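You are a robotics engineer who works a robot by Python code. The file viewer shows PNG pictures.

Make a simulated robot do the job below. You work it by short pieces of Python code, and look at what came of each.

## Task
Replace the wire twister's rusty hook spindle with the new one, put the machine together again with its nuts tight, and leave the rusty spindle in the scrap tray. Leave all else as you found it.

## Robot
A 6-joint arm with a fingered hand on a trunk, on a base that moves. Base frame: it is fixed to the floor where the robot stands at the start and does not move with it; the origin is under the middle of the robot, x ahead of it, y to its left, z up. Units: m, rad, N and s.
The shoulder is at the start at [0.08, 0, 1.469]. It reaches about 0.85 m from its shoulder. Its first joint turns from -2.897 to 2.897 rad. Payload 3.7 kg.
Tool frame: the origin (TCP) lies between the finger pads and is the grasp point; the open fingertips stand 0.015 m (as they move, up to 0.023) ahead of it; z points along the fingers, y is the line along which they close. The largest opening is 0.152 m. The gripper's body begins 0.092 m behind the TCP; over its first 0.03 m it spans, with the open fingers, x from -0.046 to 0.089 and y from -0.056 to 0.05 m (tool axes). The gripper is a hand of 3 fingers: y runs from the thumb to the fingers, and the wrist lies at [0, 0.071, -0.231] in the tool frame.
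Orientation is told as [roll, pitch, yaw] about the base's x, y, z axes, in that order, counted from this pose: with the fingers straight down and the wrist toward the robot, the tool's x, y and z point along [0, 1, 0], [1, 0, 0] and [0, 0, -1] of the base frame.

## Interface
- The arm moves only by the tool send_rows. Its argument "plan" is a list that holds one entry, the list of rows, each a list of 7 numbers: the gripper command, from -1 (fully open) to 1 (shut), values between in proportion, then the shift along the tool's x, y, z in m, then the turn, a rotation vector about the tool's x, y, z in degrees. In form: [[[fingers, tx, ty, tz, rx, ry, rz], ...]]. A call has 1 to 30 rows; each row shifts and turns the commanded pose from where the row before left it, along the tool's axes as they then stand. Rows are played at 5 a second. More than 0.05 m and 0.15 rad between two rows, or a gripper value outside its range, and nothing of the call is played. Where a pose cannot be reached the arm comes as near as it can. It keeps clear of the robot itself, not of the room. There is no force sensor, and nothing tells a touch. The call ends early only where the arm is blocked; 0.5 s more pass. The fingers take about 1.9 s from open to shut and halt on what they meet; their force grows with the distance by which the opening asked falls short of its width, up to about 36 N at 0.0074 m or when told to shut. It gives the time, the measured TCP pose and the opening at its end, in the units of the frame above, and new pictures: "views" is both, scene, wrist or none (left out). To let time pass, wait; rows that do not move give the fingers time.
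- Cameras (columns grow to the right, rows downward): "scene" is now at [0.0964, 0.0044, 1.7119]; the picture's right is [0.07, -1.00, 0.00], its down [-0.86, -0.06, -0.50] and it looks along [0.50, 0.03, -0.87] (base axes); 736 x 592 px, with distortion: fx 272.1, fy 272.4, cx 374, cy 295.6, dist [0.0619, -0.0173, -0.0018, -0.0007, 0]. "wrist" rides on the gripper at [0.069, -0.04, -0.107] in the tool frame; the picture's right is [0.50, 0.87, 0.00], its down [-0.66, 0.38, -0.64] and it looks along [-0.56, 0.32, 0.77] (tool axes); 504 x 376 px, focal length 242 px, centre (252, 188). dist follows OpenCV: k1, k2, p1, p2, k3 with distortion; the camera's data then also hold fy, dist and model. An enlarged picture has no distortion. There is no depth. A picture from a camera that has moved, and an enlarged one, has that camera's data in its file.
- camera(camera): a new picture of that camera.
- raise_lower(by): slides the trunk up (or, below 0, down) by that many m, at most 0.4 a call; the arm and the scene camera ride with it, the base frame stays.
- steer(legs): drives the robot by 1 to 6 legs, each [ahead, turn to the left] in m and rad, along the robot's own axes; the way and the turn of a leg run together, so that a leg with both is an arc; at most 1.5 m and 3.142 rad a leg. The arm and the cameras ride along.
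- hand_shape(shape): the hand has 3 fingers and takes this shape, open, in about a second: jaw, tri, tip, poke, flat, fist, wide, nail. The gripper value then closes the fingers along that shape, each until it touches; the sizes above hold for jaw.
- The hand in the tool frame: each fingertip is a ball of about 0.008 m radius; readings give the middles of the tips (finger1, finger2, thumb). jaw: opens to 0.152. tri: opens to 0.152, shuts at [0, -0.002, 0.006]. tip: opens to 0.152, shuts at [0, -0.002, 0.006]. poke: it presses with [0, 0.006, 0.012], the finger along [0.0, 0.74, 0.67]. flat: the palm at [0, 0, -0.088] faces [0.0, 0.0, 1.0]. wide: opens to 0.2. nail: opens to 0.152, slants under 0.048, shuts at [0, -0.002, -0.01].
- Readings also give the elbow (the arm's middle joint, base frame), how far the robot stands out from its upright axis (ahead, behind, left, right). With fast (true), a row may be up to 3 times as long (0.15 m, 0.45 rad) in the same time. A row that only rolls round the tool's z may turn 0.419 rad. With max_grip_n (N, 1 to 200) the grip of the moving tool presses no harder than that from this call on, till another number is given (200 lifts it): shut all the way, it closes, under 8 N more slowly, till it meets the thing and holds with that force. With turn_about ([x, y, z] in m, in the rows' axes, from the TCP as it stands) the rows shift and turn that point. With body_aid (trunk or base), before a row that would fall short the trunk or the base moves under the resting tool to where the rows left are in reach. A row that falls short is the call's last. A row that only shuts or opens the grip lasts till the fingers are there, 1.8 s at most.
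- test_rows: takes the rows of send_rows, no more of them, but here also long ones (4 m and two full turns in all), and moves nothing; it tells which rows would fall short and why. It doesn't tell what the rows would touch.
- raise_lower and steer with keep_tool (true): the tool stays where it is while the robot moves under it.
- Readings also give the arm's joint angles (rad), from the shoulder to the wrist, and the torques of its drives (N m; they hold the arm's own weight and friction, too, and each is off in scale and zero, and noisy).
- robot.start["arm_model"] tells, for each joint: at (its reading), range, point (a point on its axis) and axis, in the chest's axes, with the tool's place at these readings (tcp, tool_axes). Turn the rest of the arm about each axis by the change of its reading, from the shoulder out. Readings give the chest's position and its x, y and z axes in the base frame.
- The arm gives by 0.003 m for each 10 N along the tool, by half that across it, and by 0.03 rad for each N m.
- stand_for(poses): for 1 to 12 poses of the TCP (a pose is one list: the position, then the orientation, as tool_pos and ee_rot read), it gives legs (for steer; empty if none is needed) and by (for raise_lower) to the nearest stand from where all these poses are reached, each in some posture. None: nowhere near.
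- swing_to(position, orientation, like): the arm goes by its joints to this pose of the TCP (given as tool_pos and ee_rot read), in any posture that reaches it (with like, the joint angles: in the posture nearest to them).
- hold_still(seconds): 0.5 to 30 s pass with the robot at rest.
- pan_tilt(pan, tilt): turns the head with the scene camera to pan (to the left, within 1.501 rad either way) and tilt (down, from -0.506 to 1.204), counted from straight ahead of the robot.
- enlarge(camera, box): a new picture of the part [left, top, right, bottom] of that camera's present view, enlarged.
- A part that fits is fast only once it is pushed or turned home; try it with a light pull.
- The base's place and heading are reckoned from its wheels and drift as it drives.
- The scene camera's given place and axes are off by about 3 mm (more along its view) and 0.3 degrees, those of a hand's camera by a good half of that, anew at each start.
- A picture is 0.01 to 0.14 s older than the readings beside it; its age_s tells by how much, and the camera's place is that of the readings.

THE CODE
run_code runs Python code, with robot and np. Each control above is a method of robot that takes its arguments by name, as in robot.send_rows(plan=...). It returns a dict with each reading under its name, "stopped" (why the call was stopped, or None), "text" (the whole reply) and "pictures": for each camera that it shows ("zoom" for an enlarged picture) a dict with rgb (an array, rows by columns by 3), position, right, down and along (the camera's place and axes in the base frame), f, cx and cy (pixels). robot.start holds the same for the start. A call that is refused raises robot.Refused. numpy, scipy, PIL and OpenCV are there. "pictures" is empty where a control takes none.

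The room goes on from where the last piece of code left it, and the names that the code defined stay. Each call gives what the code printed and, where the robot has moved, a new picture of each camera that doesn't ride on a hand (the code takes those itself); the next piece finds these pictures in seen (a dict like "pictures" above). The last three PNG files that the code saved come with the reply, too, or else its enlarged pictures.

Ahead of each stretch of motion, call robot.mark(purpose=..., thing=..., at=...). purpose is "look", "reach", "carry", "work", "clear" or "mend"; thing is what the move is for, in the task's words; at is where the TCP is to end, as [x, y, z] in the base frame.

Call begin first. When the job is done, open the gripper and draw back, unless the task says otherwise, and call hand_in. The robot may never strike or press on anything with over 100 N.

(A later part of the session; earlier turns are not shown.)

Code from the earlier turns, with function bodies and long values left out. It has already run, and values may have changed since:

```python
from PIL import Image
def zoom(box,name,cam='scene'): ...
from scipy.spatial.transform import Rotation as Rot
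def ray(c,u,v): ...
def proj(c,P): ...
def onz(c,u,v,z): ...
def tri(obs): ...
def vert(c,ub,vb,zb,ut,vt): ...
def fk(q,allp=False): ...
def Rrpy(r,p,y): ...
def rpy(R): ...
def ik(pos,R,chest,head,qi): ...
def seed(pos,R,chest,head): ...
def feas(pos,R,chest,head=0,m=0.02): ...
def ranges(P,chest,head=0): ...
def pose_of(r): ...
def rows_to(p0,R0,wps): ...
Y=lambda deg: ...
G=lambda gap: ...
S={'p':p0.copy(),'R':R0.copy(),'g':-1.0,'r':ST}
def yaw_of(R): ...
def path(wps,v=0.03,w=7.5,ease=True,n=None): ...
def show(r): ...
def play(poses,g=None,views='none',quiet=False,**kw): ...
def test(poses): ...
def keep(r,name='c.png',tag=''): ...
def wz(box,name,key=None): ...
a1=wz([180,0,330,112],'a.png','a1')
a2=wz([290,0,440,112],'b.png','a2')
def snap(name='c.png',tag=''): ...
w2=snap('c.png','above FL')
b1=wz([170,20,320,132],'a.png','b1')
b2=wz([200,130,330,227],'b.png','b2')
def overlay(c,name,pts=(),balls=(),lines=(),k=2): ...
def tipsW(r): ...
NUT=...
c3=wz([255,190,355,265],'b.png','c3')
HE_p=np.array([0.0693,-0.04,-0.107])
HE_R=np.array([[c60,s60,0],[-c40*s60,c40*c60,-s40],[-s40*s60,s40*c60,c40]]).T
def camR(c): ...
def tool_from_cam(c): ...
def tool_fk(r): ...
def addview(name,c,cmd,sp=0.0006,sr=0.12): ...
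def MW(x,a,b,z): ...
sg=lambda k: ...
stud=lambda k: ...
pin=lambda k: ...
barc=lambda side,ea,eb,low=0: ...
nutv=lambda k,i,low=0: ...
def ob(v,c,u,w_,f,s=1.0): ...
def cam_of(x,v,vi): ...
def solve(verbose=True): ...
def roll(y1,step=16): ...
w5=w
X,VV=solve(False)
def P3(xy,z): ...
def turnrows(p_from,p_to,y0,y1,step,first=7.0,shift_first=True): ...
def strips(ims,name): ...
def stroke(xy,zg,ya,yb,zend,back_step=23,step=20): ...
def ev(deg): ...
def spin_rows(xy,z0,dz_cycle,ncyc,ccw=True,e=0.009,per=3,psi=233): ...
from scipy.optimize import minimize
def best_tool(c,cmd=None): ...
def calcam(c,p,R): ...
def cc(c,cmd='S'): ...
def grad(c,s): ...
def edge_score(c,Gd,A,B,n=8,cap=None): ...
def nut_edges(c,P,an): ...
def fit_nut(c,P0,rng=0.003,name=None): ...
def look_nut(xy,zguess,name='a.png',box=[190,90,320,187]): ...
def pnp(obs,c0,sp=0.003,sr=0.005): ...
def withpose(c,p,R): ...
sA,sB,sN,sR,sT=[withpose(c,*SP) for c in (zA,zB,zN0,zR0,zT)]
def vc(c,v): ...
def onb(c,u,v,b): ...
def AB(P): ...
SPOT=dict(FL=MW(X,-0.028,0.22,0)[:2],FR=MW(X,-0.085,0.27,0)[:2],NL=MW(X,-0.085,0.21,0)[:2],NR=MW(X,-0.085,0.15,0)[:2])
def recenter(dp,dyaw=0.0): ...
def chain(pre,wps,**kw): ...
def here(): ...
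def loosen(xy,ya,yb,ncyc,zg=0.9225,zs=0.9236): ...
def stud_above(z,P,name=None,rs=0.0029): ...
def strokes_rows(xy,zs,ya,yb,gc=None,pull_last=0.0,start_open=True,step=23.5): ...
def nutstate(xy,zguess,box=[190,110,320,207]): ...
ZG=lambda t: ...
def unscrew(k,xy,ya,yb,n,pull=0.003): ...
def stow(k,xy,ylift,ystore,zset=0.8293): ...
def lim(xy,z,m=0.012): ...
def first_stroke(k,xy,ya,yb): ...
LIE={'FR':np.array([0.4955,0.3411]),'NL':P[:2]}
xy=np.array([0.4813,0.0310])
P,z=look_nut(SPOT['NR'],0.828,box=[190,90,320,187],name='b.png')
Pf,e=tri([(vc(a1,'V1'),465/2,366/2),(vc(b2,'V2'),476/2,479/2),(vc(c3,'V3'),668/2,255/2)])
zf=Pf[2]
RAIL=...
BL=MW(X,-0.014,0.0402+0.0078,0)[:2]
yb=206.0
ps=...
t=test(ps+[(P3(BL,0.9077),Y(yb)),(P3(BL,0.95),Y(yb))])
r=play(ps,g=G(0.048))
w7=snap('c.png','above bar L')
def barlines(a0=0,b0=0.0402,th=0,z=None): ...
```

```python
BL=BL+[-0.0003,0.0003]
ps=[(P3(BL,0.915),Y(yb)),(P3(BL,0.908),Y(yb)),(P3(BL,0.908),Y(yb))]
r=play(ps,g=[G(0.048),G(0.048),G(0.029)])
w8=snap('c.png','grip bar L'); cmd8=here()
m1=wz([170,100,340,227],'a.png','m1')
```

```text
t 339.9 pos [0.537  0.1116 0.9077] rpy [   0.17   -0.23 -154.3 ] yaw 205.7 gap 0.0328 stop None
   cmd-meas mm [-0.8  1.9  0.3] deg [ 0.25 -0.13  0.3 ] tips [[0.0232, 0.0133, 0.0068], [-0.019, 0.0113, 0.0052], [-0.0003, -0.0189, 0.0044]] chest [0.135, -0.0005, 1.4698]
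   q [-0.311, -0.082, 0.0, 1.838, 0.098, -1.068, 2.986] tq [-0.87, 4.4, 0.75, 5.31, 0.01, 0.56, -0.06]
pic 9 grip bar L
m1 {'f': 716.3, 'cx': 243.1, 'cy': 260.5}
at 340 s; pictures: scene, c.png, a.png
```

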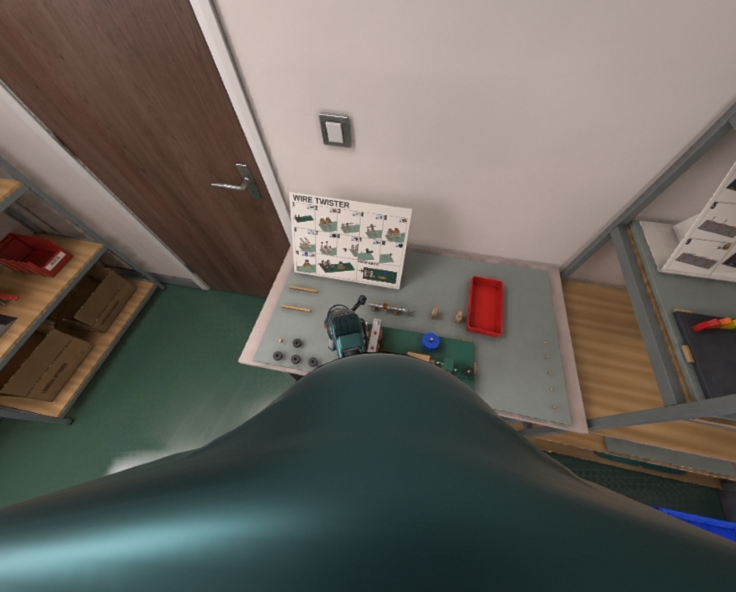

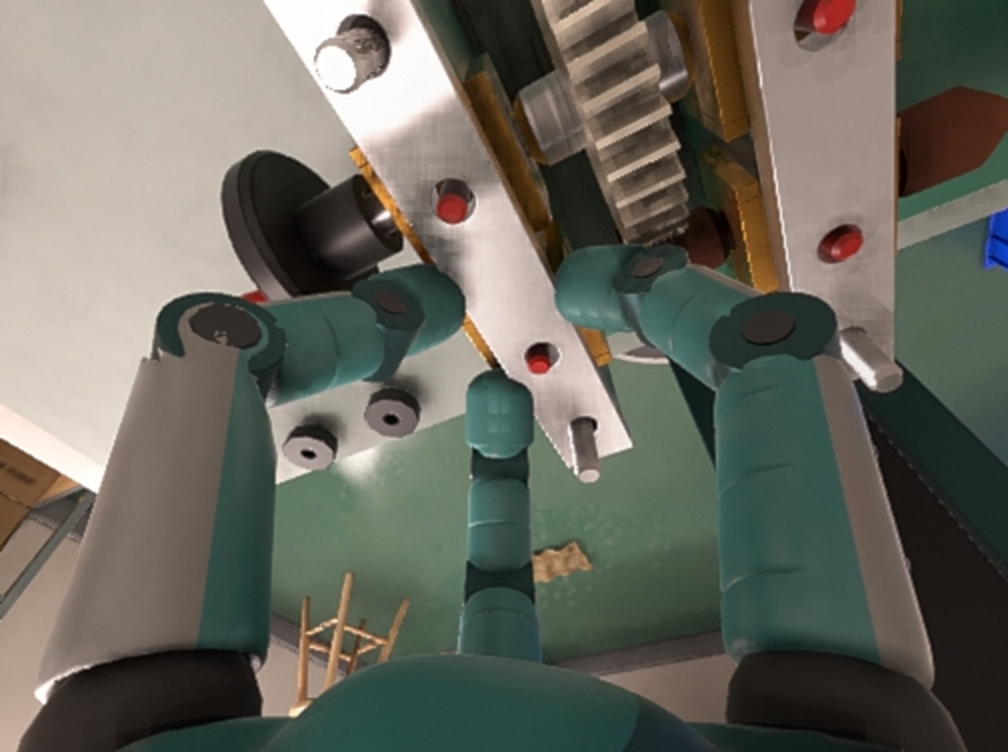

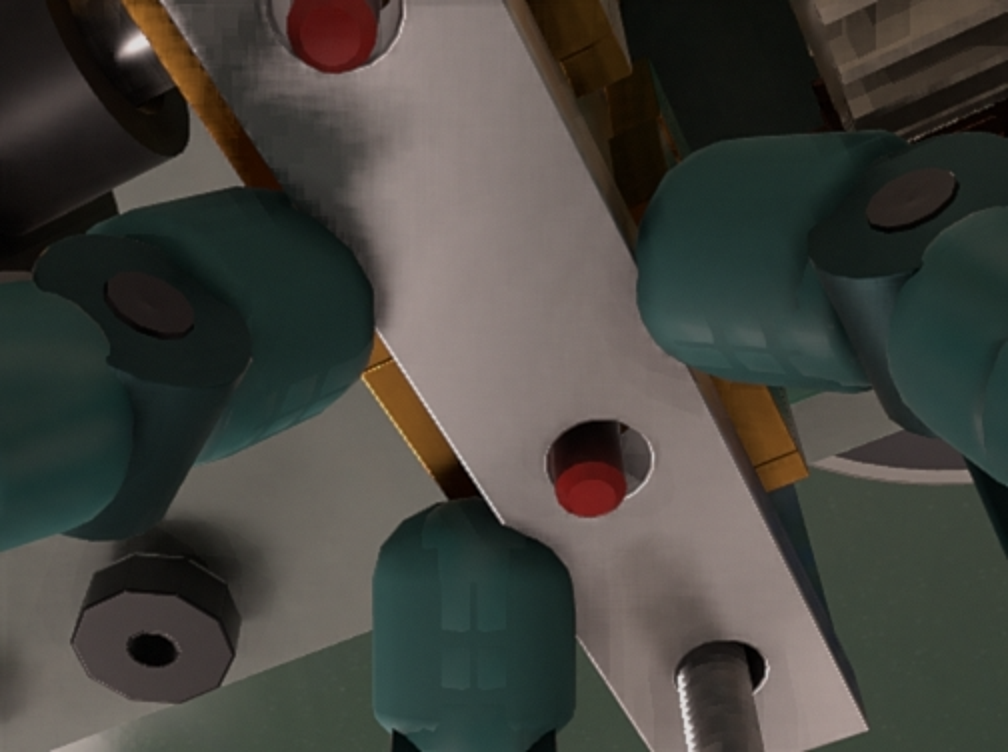

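```python
robot.mark(purpose='carry',thing='left clamp bar',at=list(MW(X,0.14,0.29,0.837)))
BL2=BL+[0.0003,-0.0003]
ps=[(P3(BL2,z),Y(y_)) for z,y_ in ((0.912,206),(0.919,206),(0.927,206.1),(0.936,206.2),(0.946,206.4))]
r=play(ps)
w9=snap('c.png','bar L lifted'); cmd9=here()
m2=wz([170,100,340,227],'a.png','m2')
```

```text
t 341.4 pos [0.5391 0.1121 0.9469] rpy [   0.23   -0.06 -153.95] yaw 206.05 gap 0.0305 stop None
   cmd-meas mm [-2.6  1.1 -0.9] deg [0.23 0.05 0.35] tips [[0.0228, 0.0129, 0.0068], [-0.0159, 0.0089, 0.0042], [0.0, -0.0147, 0.0006]] chest [0.1359, -0.0007, 1.4699]
   q [-0.309, -0.065, 0.0, 1.967, 0.098, -1.211, 2.991] tq [-0.87, 5.73, 0.7, 5.81, 0.41, 0.52, -0.02]
pic 10 bar L lifted
m2 {'f': 716.3, 'cx': 243.1, 'cy': 260.5}
at 342 s; pictures: scene, c.png, a.png
```

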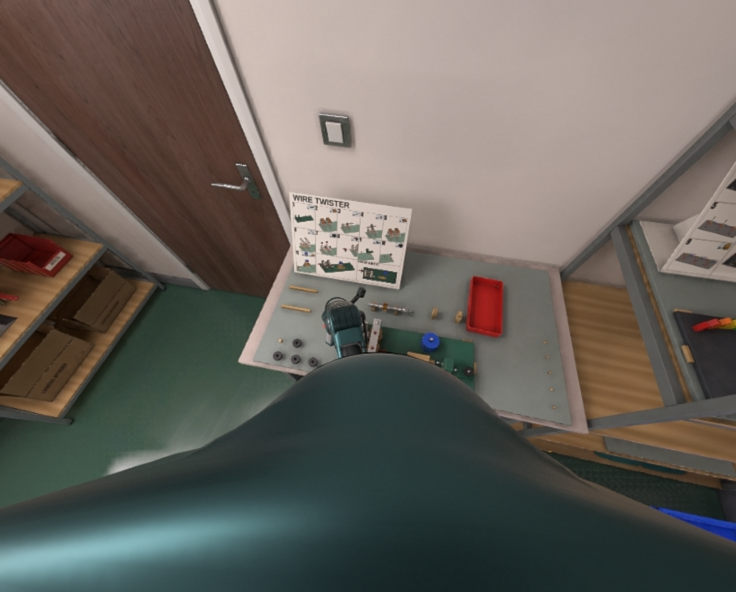

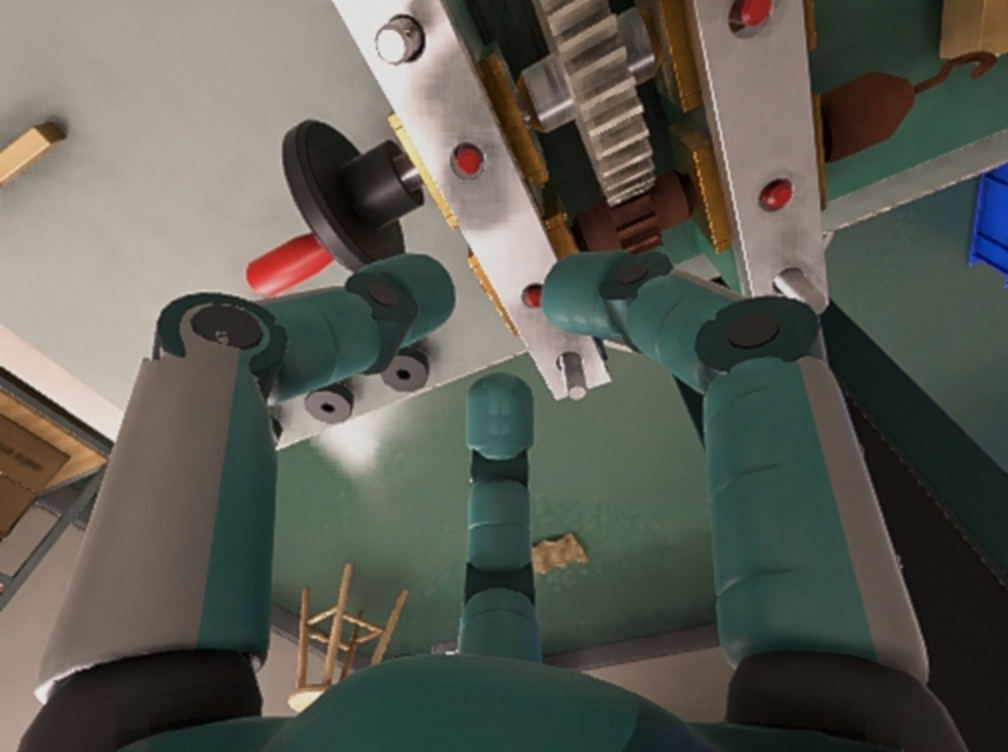

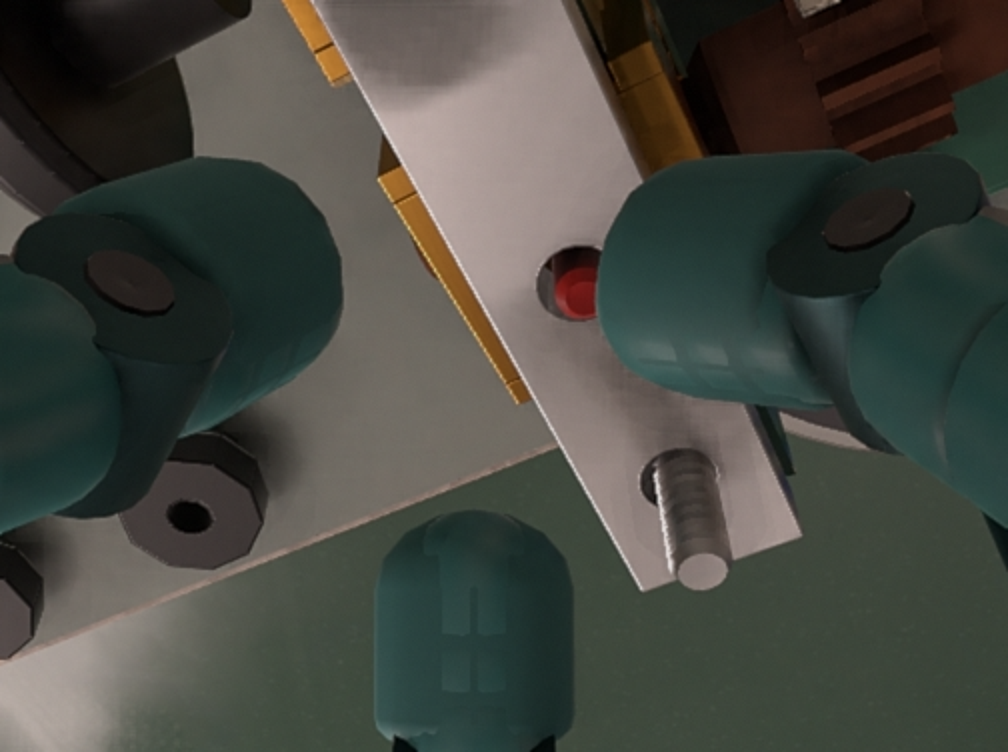

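```python
robot.mark(purpose='mend',thing='left clamp bar',at=list(P3(BL,0.907)))
BL=MW(X,-0.013,0.0402+0.0078,0)[:2]+[-0.001,0.0005]
ps=[(P3(BL,0.932),Y(206.2)),(P3(BL,0.917),Y(206)),(P3(BL,0.910),Y(206)),(P3(BL,0.907),Y(206))]
r=play(ps,g=G(0.046))
m3=wz([170,100,340,227],'b.png','m3')
r=play([here()],g=1.0,max_grip_n=9)
m4=wz([170,100,340,227],'a.png','m4')
```

```text
t 342.9 pos [0.539  0.1138 0.9079] rpy [   0.17   -0.29 -154.3 ] yaw 205.7 gap 0.0459 stop None
   cmd-meas mm [-2.5 -0.2 -0.9] deg [ 0.28 -0.18  0.3 ] tips [[0.0269, 0.0144, 0.0062], [-0.0271, 0.0163, 0.0059], [0.0003, -0.0313, 0.0055]] chest [0.1353, -0.0004, 1.4699]
   q [-0.316, -0.077, 0.0, 1.827, 0.096, -1.065, 2.99] tq [-0.18, 4.59, 0.83, 5.41, 0.12, 0.5, -0.12]
m3 {'f': 716.3, 'cx': 243.1, 'cy': 260.5}
t 344.3 pos [0.5386 0.1157 0.9087] rpy [   0.23   -0.17 -154.41] yaw 205.59 gap 0.0328 stop None
   cmd-meas mm [-2.1 -2.1 -1.7] deg [ 0.28 -0.06  0.41] tips [[0.0243, 0.0138, 0.0075], [-0.0239, 0.0142, 0.0054], [0.0, -0.0186, 0.0052]] chest [0.1371, -0.0002, 1.4674]
   q [-0.319, -0.075, 0.0, 1.831, 0.091, -1.066, 2.997] tq [0.11, 3.95, 0.81, 4.63, -0.65, -0.1, -0.28]
m4 {'f': 716.3, 'cx': 243.1, 'cy': 260.5}
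at 344 s; pictures: scene, b.png, a.png
```

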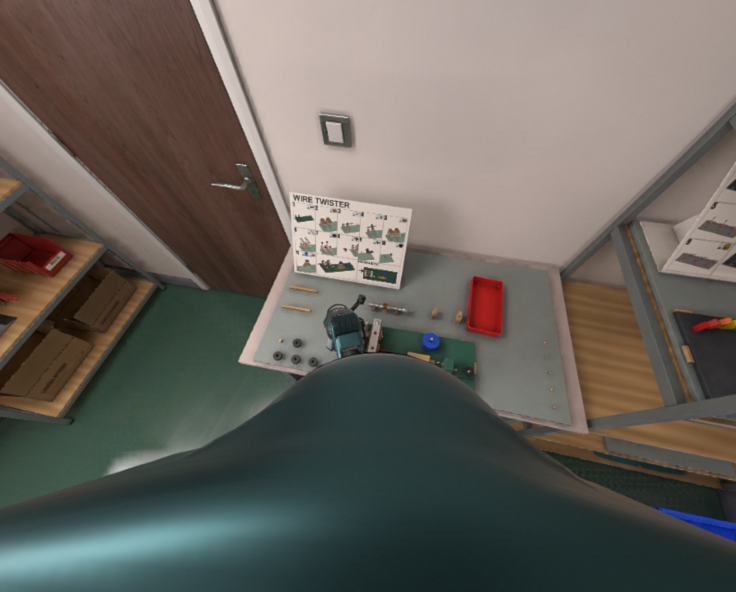

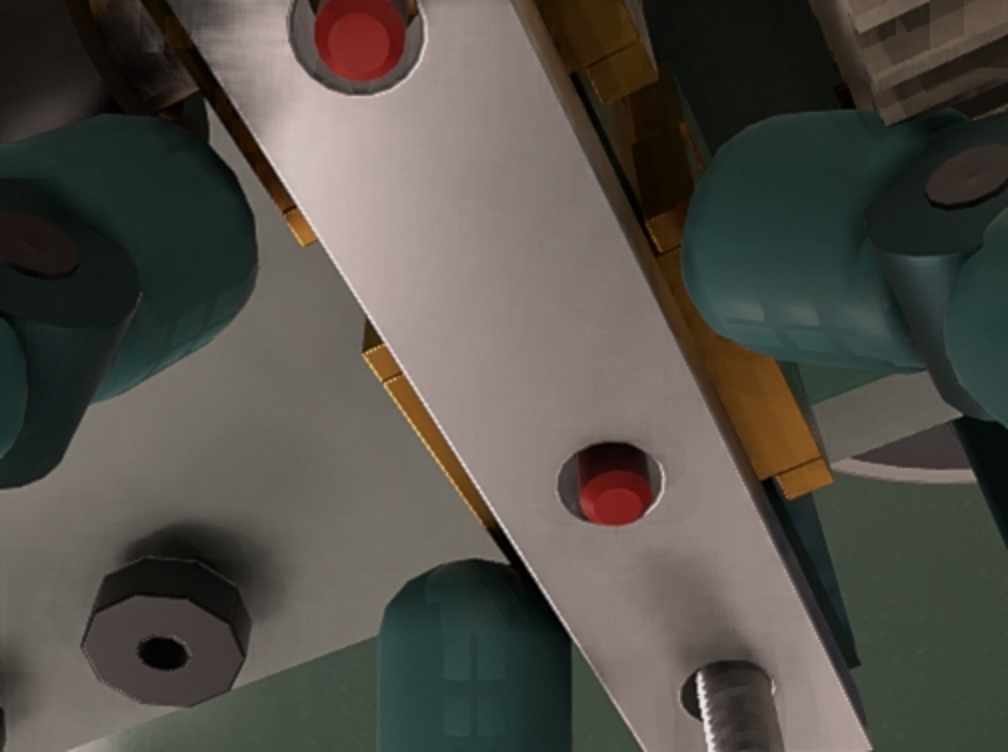

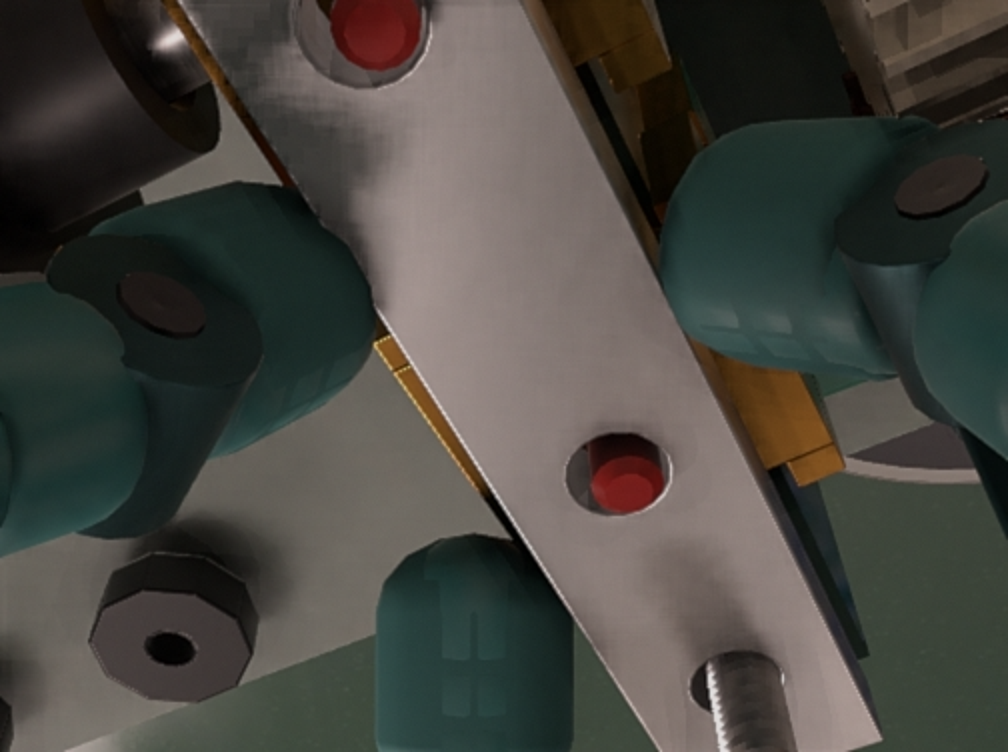

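```python
ps=[(P3(BL,z),Y(206)) for z in (0.909,0.911,0.914)]
r=play(ps)
m5=wz([170,100,340,227],'a.png','m5')
```

```text
t 345.4 pos [0.5381 0.1133 0.9142] rpy [   0.      0.   -154.47] yaw 205.53 gap 0.0296 stop None
   cmd-meas mm [-1.6  0.3 -0.2] deg [0.   0.   0.47] tips [[0.0232, 0.0121, 0.0069], [-0.0165, 0.0103, 0.0044], [-0.0001, -0.0165, 0.0042]] chest [0.1358, -0.0006, 1.4693]
   q [-0.312, -0.077, 0.0, 1.852, 0.098, -1.086, 2.991] tq [0.36, 5.46, 0.81, 5.62, -0.38, 0.21, -0.29]
m5 {'f': 716.3, 'cx': 243.1, 'cy': 260.5}
at 345 s; pictures: scene, a.png
```

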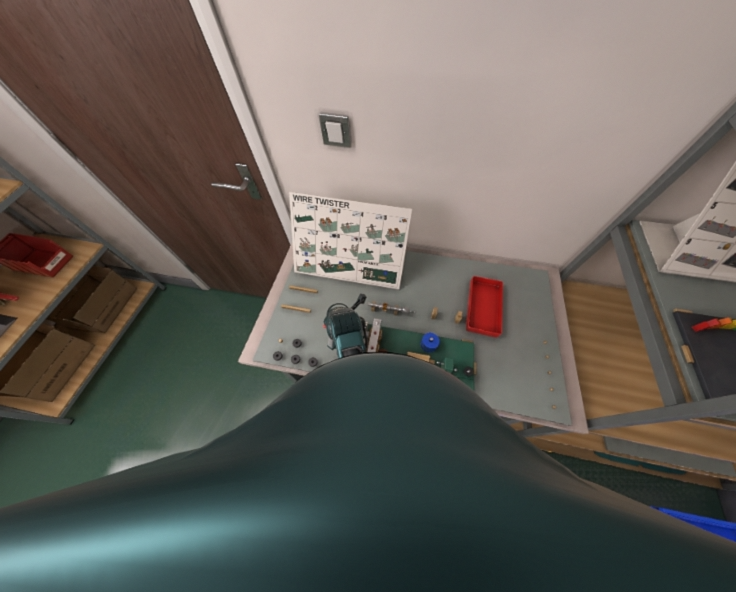

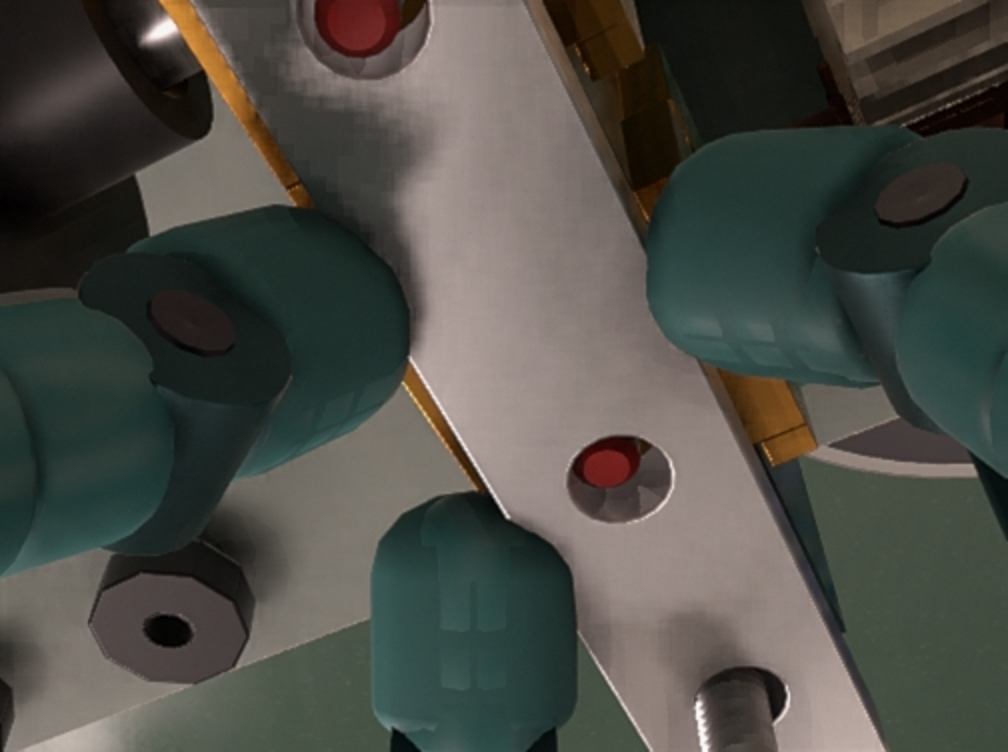

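```python
def circ(c,r,z=0,n=14):
    a=np.linspace(0,2*np.pi,n+1); V=np.c_[c[0]+r*np.cos(a),c[1]+r*np.sin(a),np.full(n+1,z)]; return list(zip(V[:-1],V[1:]))
def seg(a,b,n):
    a=np.array(a,float);b=np.array(b,float); return [(a+(b-a)*i/n,a+(b-a)*(i+1)/n) for i in range(n)]
hl,hw=0.0749,0.0119
BARM=seg([hl,hw,0],[hl,-hw,0],6)+seg([-hl,hw,0],[-hl,-hw,0],6)+seg([hl,hw,0],[-hl,hw,0],24)+seg([hl,-hw,0],[-hl,-hw,0],24)
for a_ in (-0.0582,0.0582,-0.025,0.025): BARM+=circ([a_,0],0.005)
BARM=np.array(BARM)
def fit_model(cams,M,p0,R0,free=(1,1,1,1,1,1),sig=(4,2,1.0),step=1.0,name=None,L=0.05):
    A,B=M[:,0],M[:,1]; fr=np.array(free,bool); y=np.zeros(fr.sum())
    def pose(y):
        x=np.zeros(6);x[fr]=y; return np.array(p0)+x[:3]/1000,Rot.from_rotvec(x[3:]/1000/L).as_matrix()@R0
    for s_ in sig:
        Gs=[grad(c,s_*min(1,c['f']/600)+0.3) for c in cams]
        def f(y):
            p,R=pose(y); return -sum(edge_score(c,Gd,A@R.T+p,B@R.T+p,n=3) for c,Gd in zip(cams,Gs))
        for rep in range(2):
            s=minimize(f,y,method='Nelder-Mead',options=dict(initial_simplex=y+np.r_[np.zeros((1,len(y))),np.eye(len(y))*step*s_/2],xatol=0.02,fatol=1e-6)); y=s.x
    p,R=pose(y)
    if name:
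        ims=[]
        for c in cams:
            overlay(c,'t.png',lines=[np.array([a,b]) for a,b in zip(A@R.T+p,B@R.T+p)],k=1); ims.append(np.array(Image.open('t.png')))
        import os; os.remove('t.png'); strips(ims,name)
    return p,R,-s.fun
RM=Rot.from_euler('z',X['th']).as_matrix()
def zoomc(box):
    z=robot.enlarge(camera='wrist',box=box)['pictures']['zoom']; z['tool']=pose_of(S['r']); return z
def inM(p,R): return AB(p),np.degrees(Rot.from_matrix(RM.T@R).as_euler('xyz')).round(2)
zs=[zoomc([110,0,310,150]),zoomc([200,120,360,240])]
cs=[cc(z_) for z_ in zs]
pb,Rb,sc=fit_model(cs,BARM,MW(X,0,0.0395,0.910),RM,name='a.png'); print(inM(pb,Rb),sc)
```

```text
(array([-0.0005,  0.038 ,  0.9097]), array([ 1.96,  3.53, -0.16])) 0.27654741179938036
at 345 s; pictures: a.png
```

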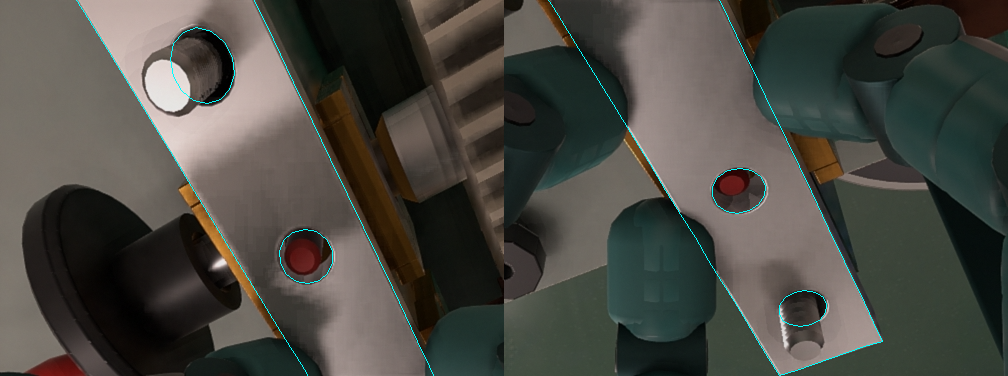

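```python
BL3=MW(X,-0.0125,0.0402+0.0130,0)[:2]+[-0.0015,0.0]
print(lim(BL3,0.908,0.006),lim(BL3,0.946,0.006))
yb=206.6
ps=[(P3(BL,0.9105),Y(206)),(P3(BL,0.908),Y(206)),(P3(BL,0.908),Y(206)),(P3(BL3,0.9078),Y(yb)),(P3(BL3,0.9075),Y(yb))]
print(test(ps+[(P3(BL3,0.946),Y(yb+0.4))]))
r=play(ps,g=[1,1,G(0.045),G(0.056),G(0.056)])
m6=wz([170,100,340,227],'b.png','m6')
```

```text
(np.float64(206.0), np.float64(310.5)) (np.float64(207.0), np.float64(298.5))
every row is in reach
fingertips at the last pose, as now bent (base frame): [[0.537, 0.092, 0.939], [0.522, 0.129, 0.942], [0.553, 0.125, 0.942]]
t 347.5 pos [0.5385 0.1179 0.9083] rpy [   0.17   -0.29 -153.61] yaw 206.39 gap 0.0569 stop None
   cmd-meas mm [-1.3  0.3 -0.8] deg [ 0.28 -0.18  0.21] tips [[0.0322, 0.0181, 0.0055], [-0.0319, 0.0187, 0.0056], [0.0001, -0.0351, 0.0068]] chest [0.1362, -0.0002, 1.4693]
   q [-0.325, -0.072, 0.0, 1.826, 0.096, -1.066, 2.991] tq [-0.47, 4.77, 0.8, 5.99, 0.02, 0.55, -0.06]
m6 {'f': 716.3, 'cx': 243.1, 'cy': 260.5}
at 348 s; pictures: scene, b.png
```

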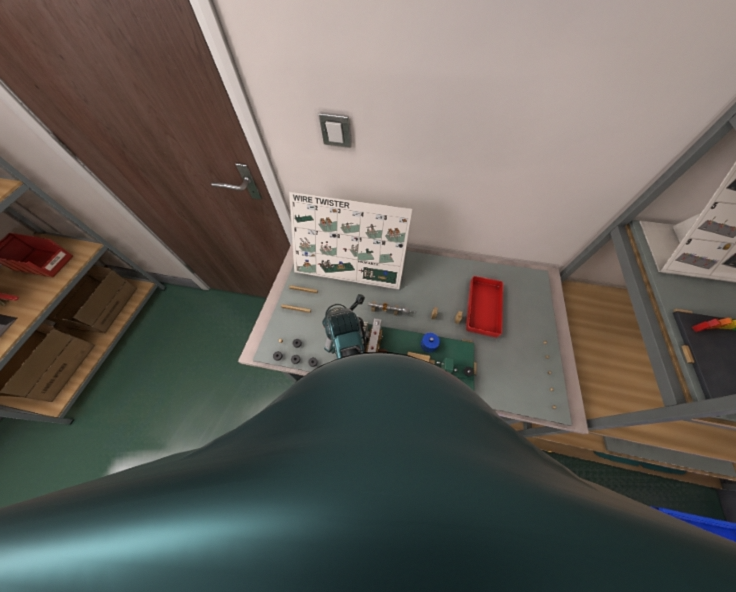

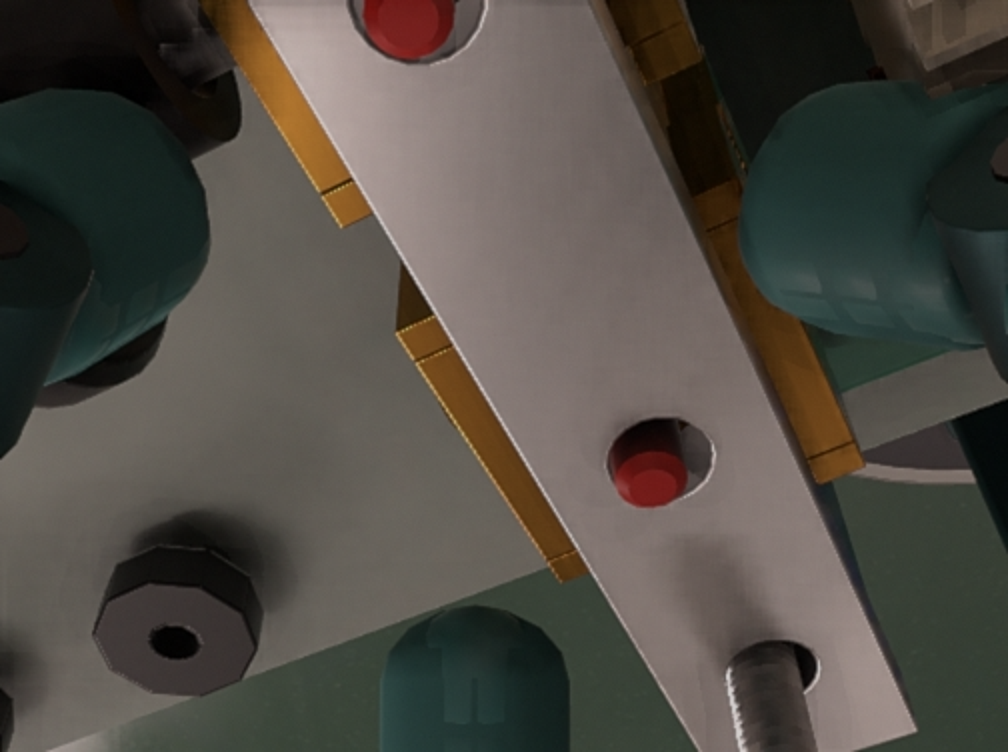

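```python
def bar_in_hand(guess,R0_=None,boxes=([110,0,310,150],[200,120,360,240]),name='a.png',**kw):
    zs=[zoomc(b) for b in boxes]; pt,Rt=best_tool(zs[0],here()); cs=[calcam(z_,pt,Rt) for z_ in zs]
    pb,Rb,sc=fit_model(cs,BARM,guess,RM if R0_ is None else R0_,name=name,**kw)
    print('bar',inM(pb,Rb),'score',round(sc,3),'tool',AB(pt))
    tips=[Rb.T@(pt+Rt@np.array(t_)-pb) for t_ in S['r']['fingertips']]
    print('  tips in bar frame mm',[(t_*1000).round(1).tolist() for t_ in tips])
    return pb,Rb,pt,Rt
_=bar_in_hand(MW(X,0,0.0392,0.904),name='b.png')
r=play([here()],g=1.0,max_grip_n=15)
_=bar_in_hand(MW(X,0,0.040,0.904))
m7=wz([170,100,340,227],'c.png','m7')
```

```text
bar (array([-0.0005,  0.0384,  0.9047]), array([ 0.3 , -0.05, -0.02])) score 0.299 tool [-0.0132  0.053   0.9079]
  tips in bar frame mm [[-9.9, -22.2, -2.0], [-46.0, 30.7, -2.5], [16.5, 34.0, -3.9]]
t 349.6 pos [0.5383 0.1203 0.9082] rpy [   0.     -0.29 -153.84] yaw 206.16 gap 0.0178 stop None
   cmd-meas mm [-1.1 -2.1 -0.7] deg [ 0.13 -0.26  0.44] tips [[0.0284, 0.0162, 0.0076], [-0.0164, 0.0091, 0.0091], [-0.0001, -0.0139, 0.0058]] chest [0.1358, 0.0011, 1.468]
   q [-0.326, -0.072, 0.0, 1.829, 0.096, -1.068, 2.995] tq [0.81, 4.66, 0.77, 5.12, -0.72, 0.15, -0.42]
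bar (array([-0.0008,  0.0389,  0.9031]), array([1.45, 0.38, 0.7 ])) score 0.266 tool [-0.0137  0.0544  0.9081]
  tips in bar frame mm [[-10.9, -17.1, -2.2], [-29.2, 24.3, -4.9], [-1.1, 23.2, -1.5]]
m7 {'f': 716.3, 'cx': 243.1, 'cy': 260.5}
at 350 s; pictures: scene, b.png, a.png, c.png
```

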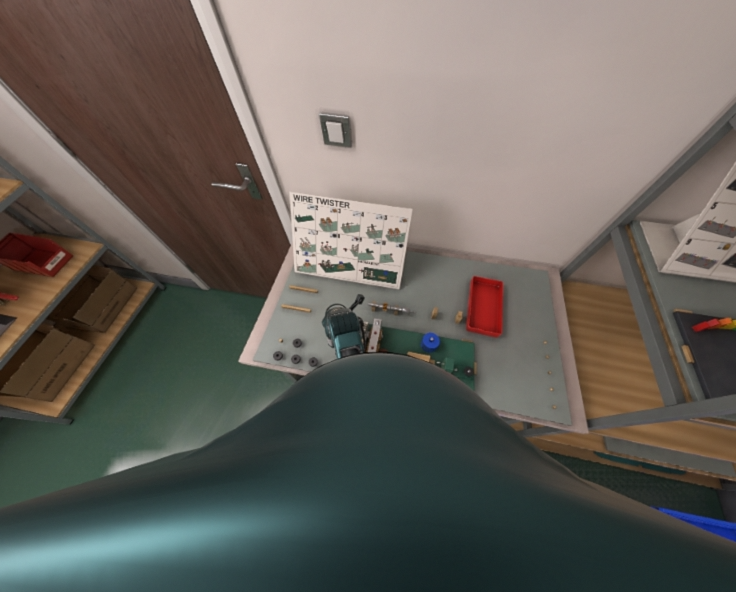

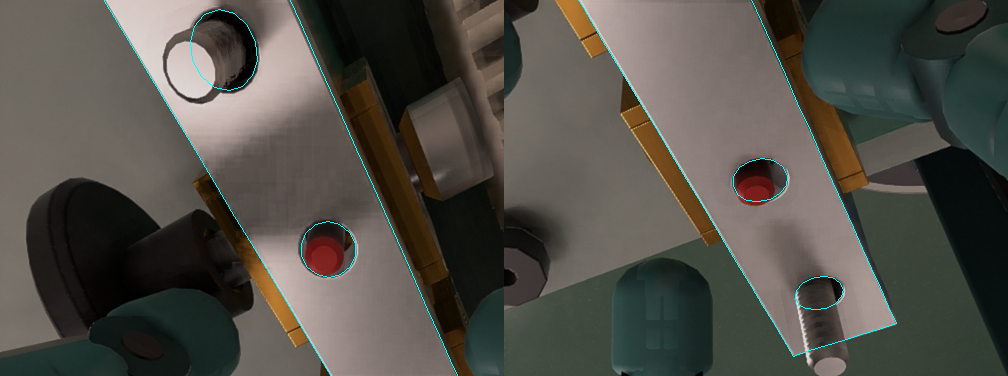

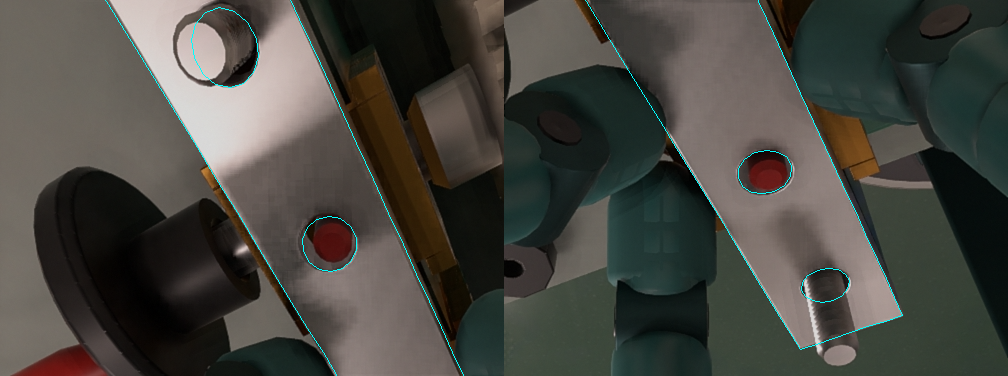

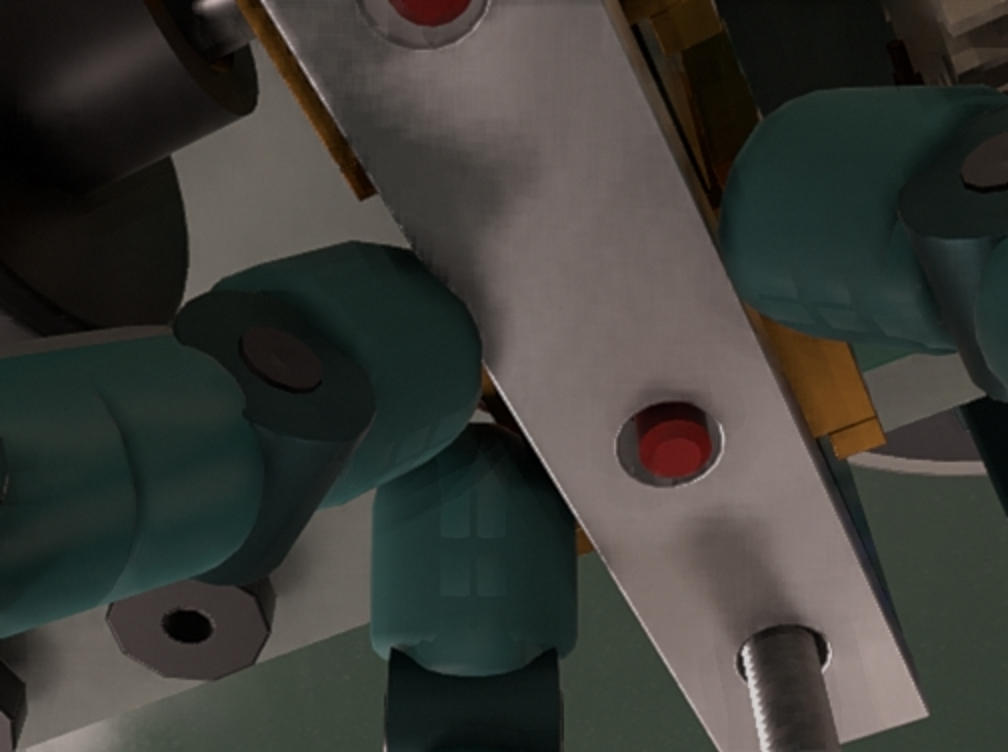

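```python
ps=[(P3(BL3,z),Y(yb)) for z in (0.910,0.913,0.9165)]
r=play(ps)
_=bar_in_hand(MW(X,0,0.040,0.913))
m8=wz([170,100,340,227],'c.png','m8')
```

```text
t 351.2 pos [0.5377 0.1212 0.9142] rpy [  -0.29   -0.06 -154.24] yaw 205.76 gap 0.0159 stop None
   cmd-meas mm [-0.5 -3.   2.3] deg [-0.23 -0.18  0.84] tips [[0.0309, 0.0181, 0.0078], [-0.0108, 0.0056, 0.008], [-0.0001, -0.0001, -0.0012]] chest [0.1371, 0.0011, 1.4692]
   q [-0.33, -0.073, 0.0, 1.852, 0.094, -1.087, 3.009] tq [1.98, 5.79, 0.77, 6.92, -1.34, 0.07, -0.88]
bar (array([-0.0011,  0.0377,  0.9099]), array([1.68, 0.21, 0.89])) score 0.274 tool [-0.0138  0.0549  0.9152]
  tips in bar frame mm [[-11.2, -18.4, -2.1], [-23.0, 23.5, -3.4], [-12.5, 17.8, 5.9]]
m8 {'f': 716.3, 'cx': 243.1, 'cy': 260.5}
at 351 s; pictures: scene, a.png, c.png
```

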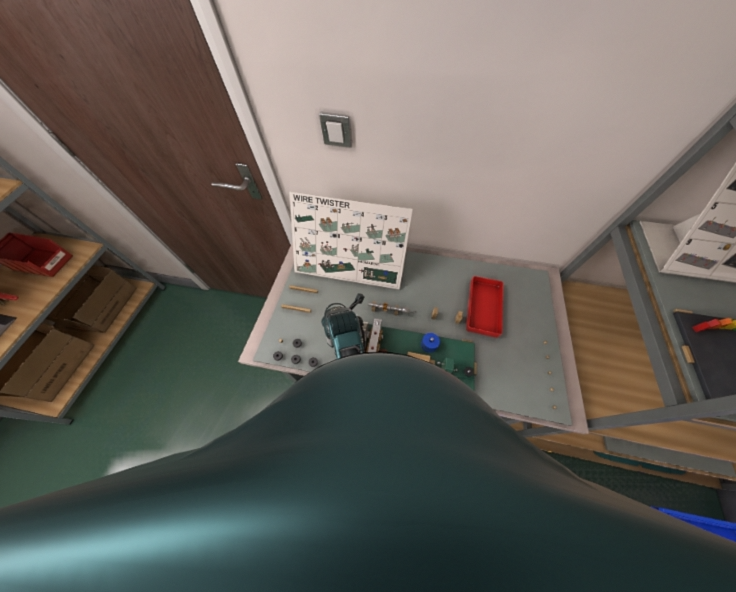

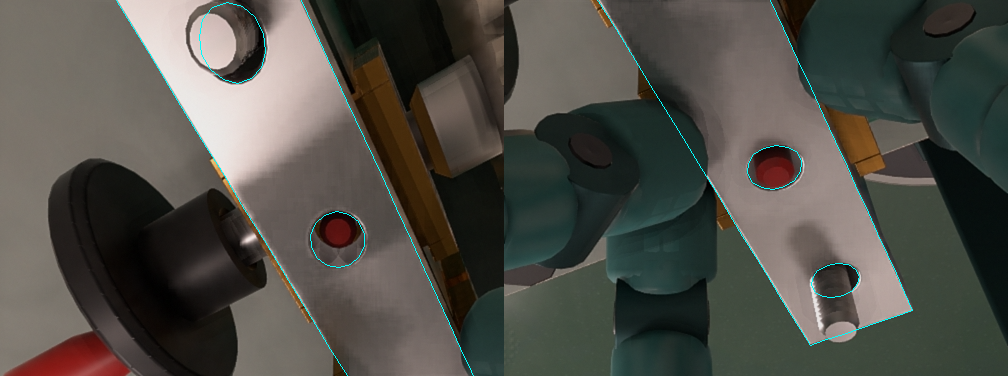

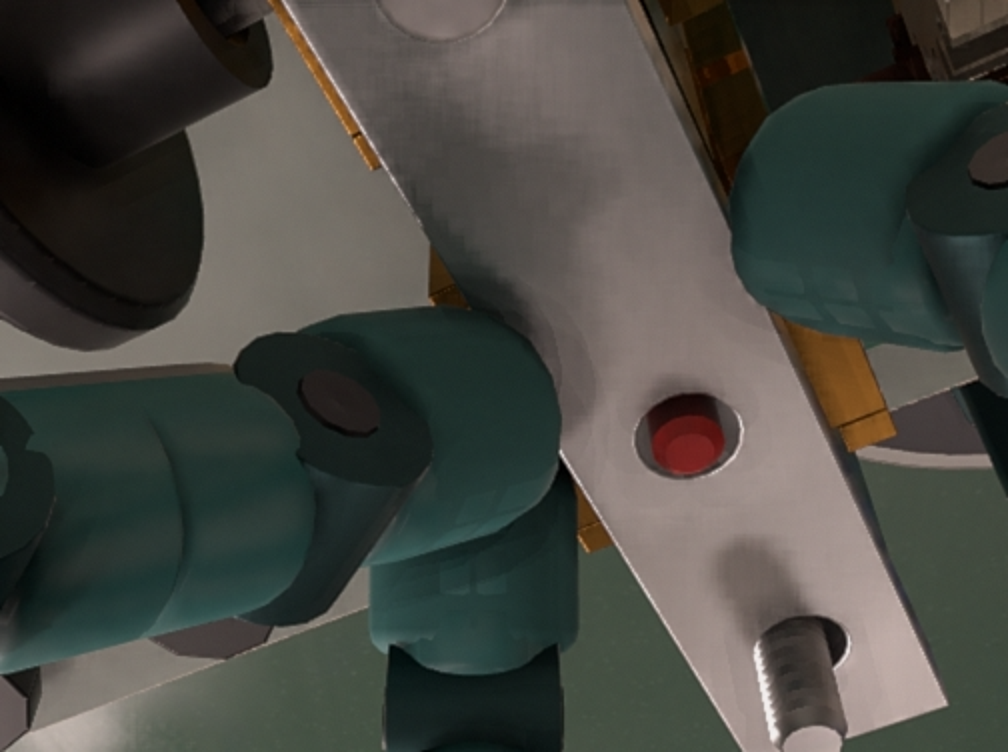

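```python
ps=[(P3(BL3,z),Y(yb)) for z in (0.913,0.9095,0.9075,0.9075)]
r=play(ps,g=[1,1,1,G(0.056)])
_=bar_in_hand(MW(X,0,0.040,0.904))
# finger links in the tool frame, from picture 8 (tip radius 0.032)
def tray_(u,v):
    d=HE_R@np.array([(u/2-252)/242,(v/2-188)/242,1]); return HE_p+[X['hx'],X['hy'],X['hz']],d
for nm,(u,v) in dict(distal=(344,280),middle=(176,316)).items():
    o,d=tray_(u,v); Pq=o+d*(0.0105-o[0])/d[0]; print('thumb',nm,'r',-Pq[1].round(4),'z',Pq[2].round(4))
for nm,(u,v) in dict(distal=(384,292),middle=(225,323)).items():
    o,d=tray_(u,v); Pq=o+d*(0.0105-o[0])/d[0]; print('thumb at 0.0225',nm,'r',-Pq[1].round(4),'z',Pq[2].round(4))
cw5=vc(w5,'V5'); cw2=vc(w2,'V2')
def ona(c,u,v,a):
    o,d=ray(c,u,v); n=np.array([np.cos(X['th']),np.sin(X['th']),0]); return o+d*((MW(X,a,0,0)-o)@n)/(d@n)
print('wheel',[AB(onz(vc(b1,'V2'),u/2,v/2,0.88)) for u,v in [(122,490),(178,492)]])
print('wheel rim',[AB(onb(cw5,u/2,v/2,0.089)) for u,v in [(243,212),(290,217),(345,201),(400,170),(428,138)]])
```

```text
t 352.8 pos [0.5387 0.1176 0.9085] rpy [   0.11   -0.17 -153.55] yaw 206.45 gap 0.0569 stop None
   cmd-meas mm [-1.5  0.6 -1. ] deg [ 0.18 -0.1   0.15] tips [[0.0314, 0.0179, 0.0061], [-0.0319, 0.019, 0.0058], [0.0001, -0.0363, 0.0065]] chest [0.1365, 0.0005, 1.4685]
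   q [-0.323, -0.073, 0.0, 1.826, 0.098, -1.063, 2.986] tq [-0.42, 5.38, 0.81, 5.79, 0.06, 0.43, -0.12]
bar (array([0.    , 0.0404, 0.9059]), array([ 0.2 , -0.11, -0.19])) score 0.284 tool [-0.0131  0.0529  0.9081]
  tips in bar frame mm [[-10.5, -23.5, -3.7], [-46.8, 28.3, -3.6], [16.9, 32.7, -4.6]]
thumb distal r 0.0432 z -0.0165
thumb middle r 0.062 z -0.0448
thumb at 0.0225 distal r 0.0348 z -0.0143
thumb at 0.0225 middle r 0.0561 z -0.0423
wheel [array([0.056 , 0.0929, 0.88  ]), array([0.0561, 0.0855, 0.88  ])]
wheel rim [array([-0.0066,  0.089 ,  0.8844]), array([0.0198, 0.089 , 0.9094]), array([0.0366, 0.089 , 0.9133]), array([0.0495, 0.089 , 0.9038]), array([0.0541, 0.089 , 0.8805])]
at 353 s; pictures: scene, a.png
```

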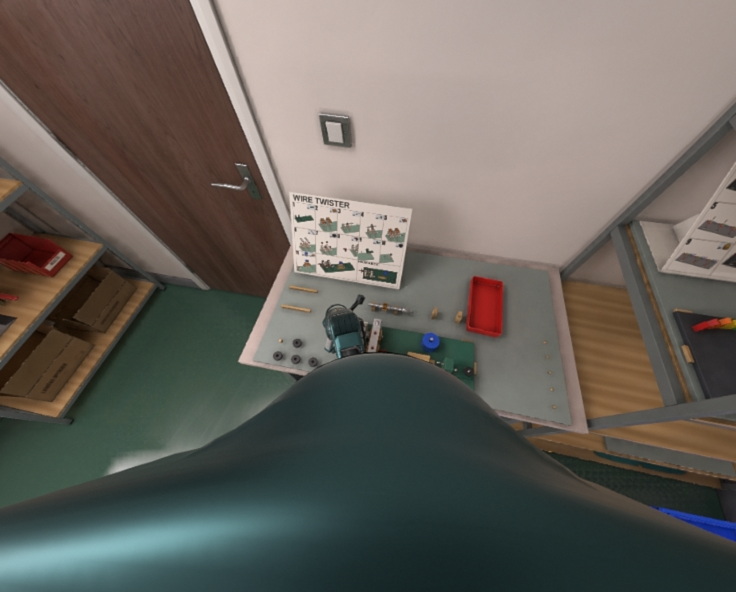

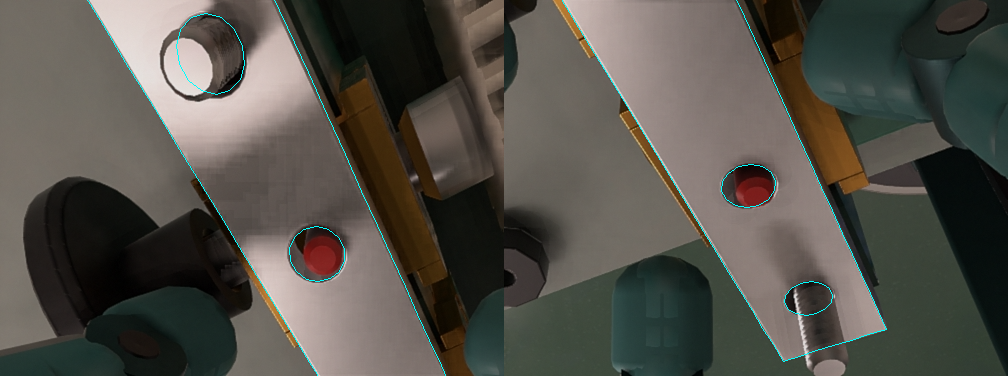

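```python
TH=np.degrees(X['th']); yb=270+TH+0.2; print(yb)
BL4=MW(X,-0.019,0.0402-0.0068,0)[:2]+[-0.0008,0.0]
ps=[(P3(BL3,0.917),Y(206.6))]
ps=chain(ps,[(P3(BL3,0.936),Y(210)),(P3((BL3+BL4)/2,0.943),Y(235)),(P3(BL4,0.937),Y(yb-3)),(P3(BL4,0.922),Y(yb))],v=0.02,ease=False)
ps+=[(P3(BL4,0.913),Y(yb)),(P3(BL4,0.908),Y(yb))]
t=test(ps);print(len(ps),t); assert t.startswith('every')
robot.mark(purpose='mend',thing='left clamp bar',at=list(P3(BL4,0.908)))
r=play(ps,g=[G(0.056)]*2+[G(0.046)]*(len(ps)-2))
w=snap('c.png','bar L thumb')
BOX2=([250,0,450,150],[150,120,310,240])
_=bar_in_hand(MW(X,0,0.041,0.904),boxes=BOX2)
```

```text
262.88822353697174
12 every row is in reach
fingertips at the last pose, as now bent (base frame): [[0.559, 0.077, 0.902], [0.496, 0.084, 0.902], [0.535, 0.136, 0.902]]
t 355.7 pos [0.5308 0.1008 0.9095] rpy [  0.4   -0.11 -96.77] yaw 263.23 gap 0.0457 stop None
   cmd-meas mm [-1.9 -1.4 -1.5] deg [ 0.16  0.38 -0.34] tips [[0.0256, 0.0148, 0.006], [-0.0274, 0.0151, 0.0059], [-0.0003, -0.0324, 0.0063]] chest [0.1348, 0.0004, 1.4685]
   q [-0.099, 0.024, 0.0, 1.726, 0.675, -1.566, 1.848] tq [0.38, 3.63, 0.77, 3.42, -0.34, -0.21, 0.18]
pic 11 bar L thumb
bar (array([-0.0006,  0.0409,  0.9038]), array([-0.93,  0.1 , -0.15])) score 0.29 tool [-0.0188  0.0341  0.9089]
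  tips in bar frame mm [[7.6, -21.4, -1.1], [-45.4, -22.2, -1.3], [-18.7, 25.6, -0.9]]
at 356 s; pictures: scene, c.png, a.png
```

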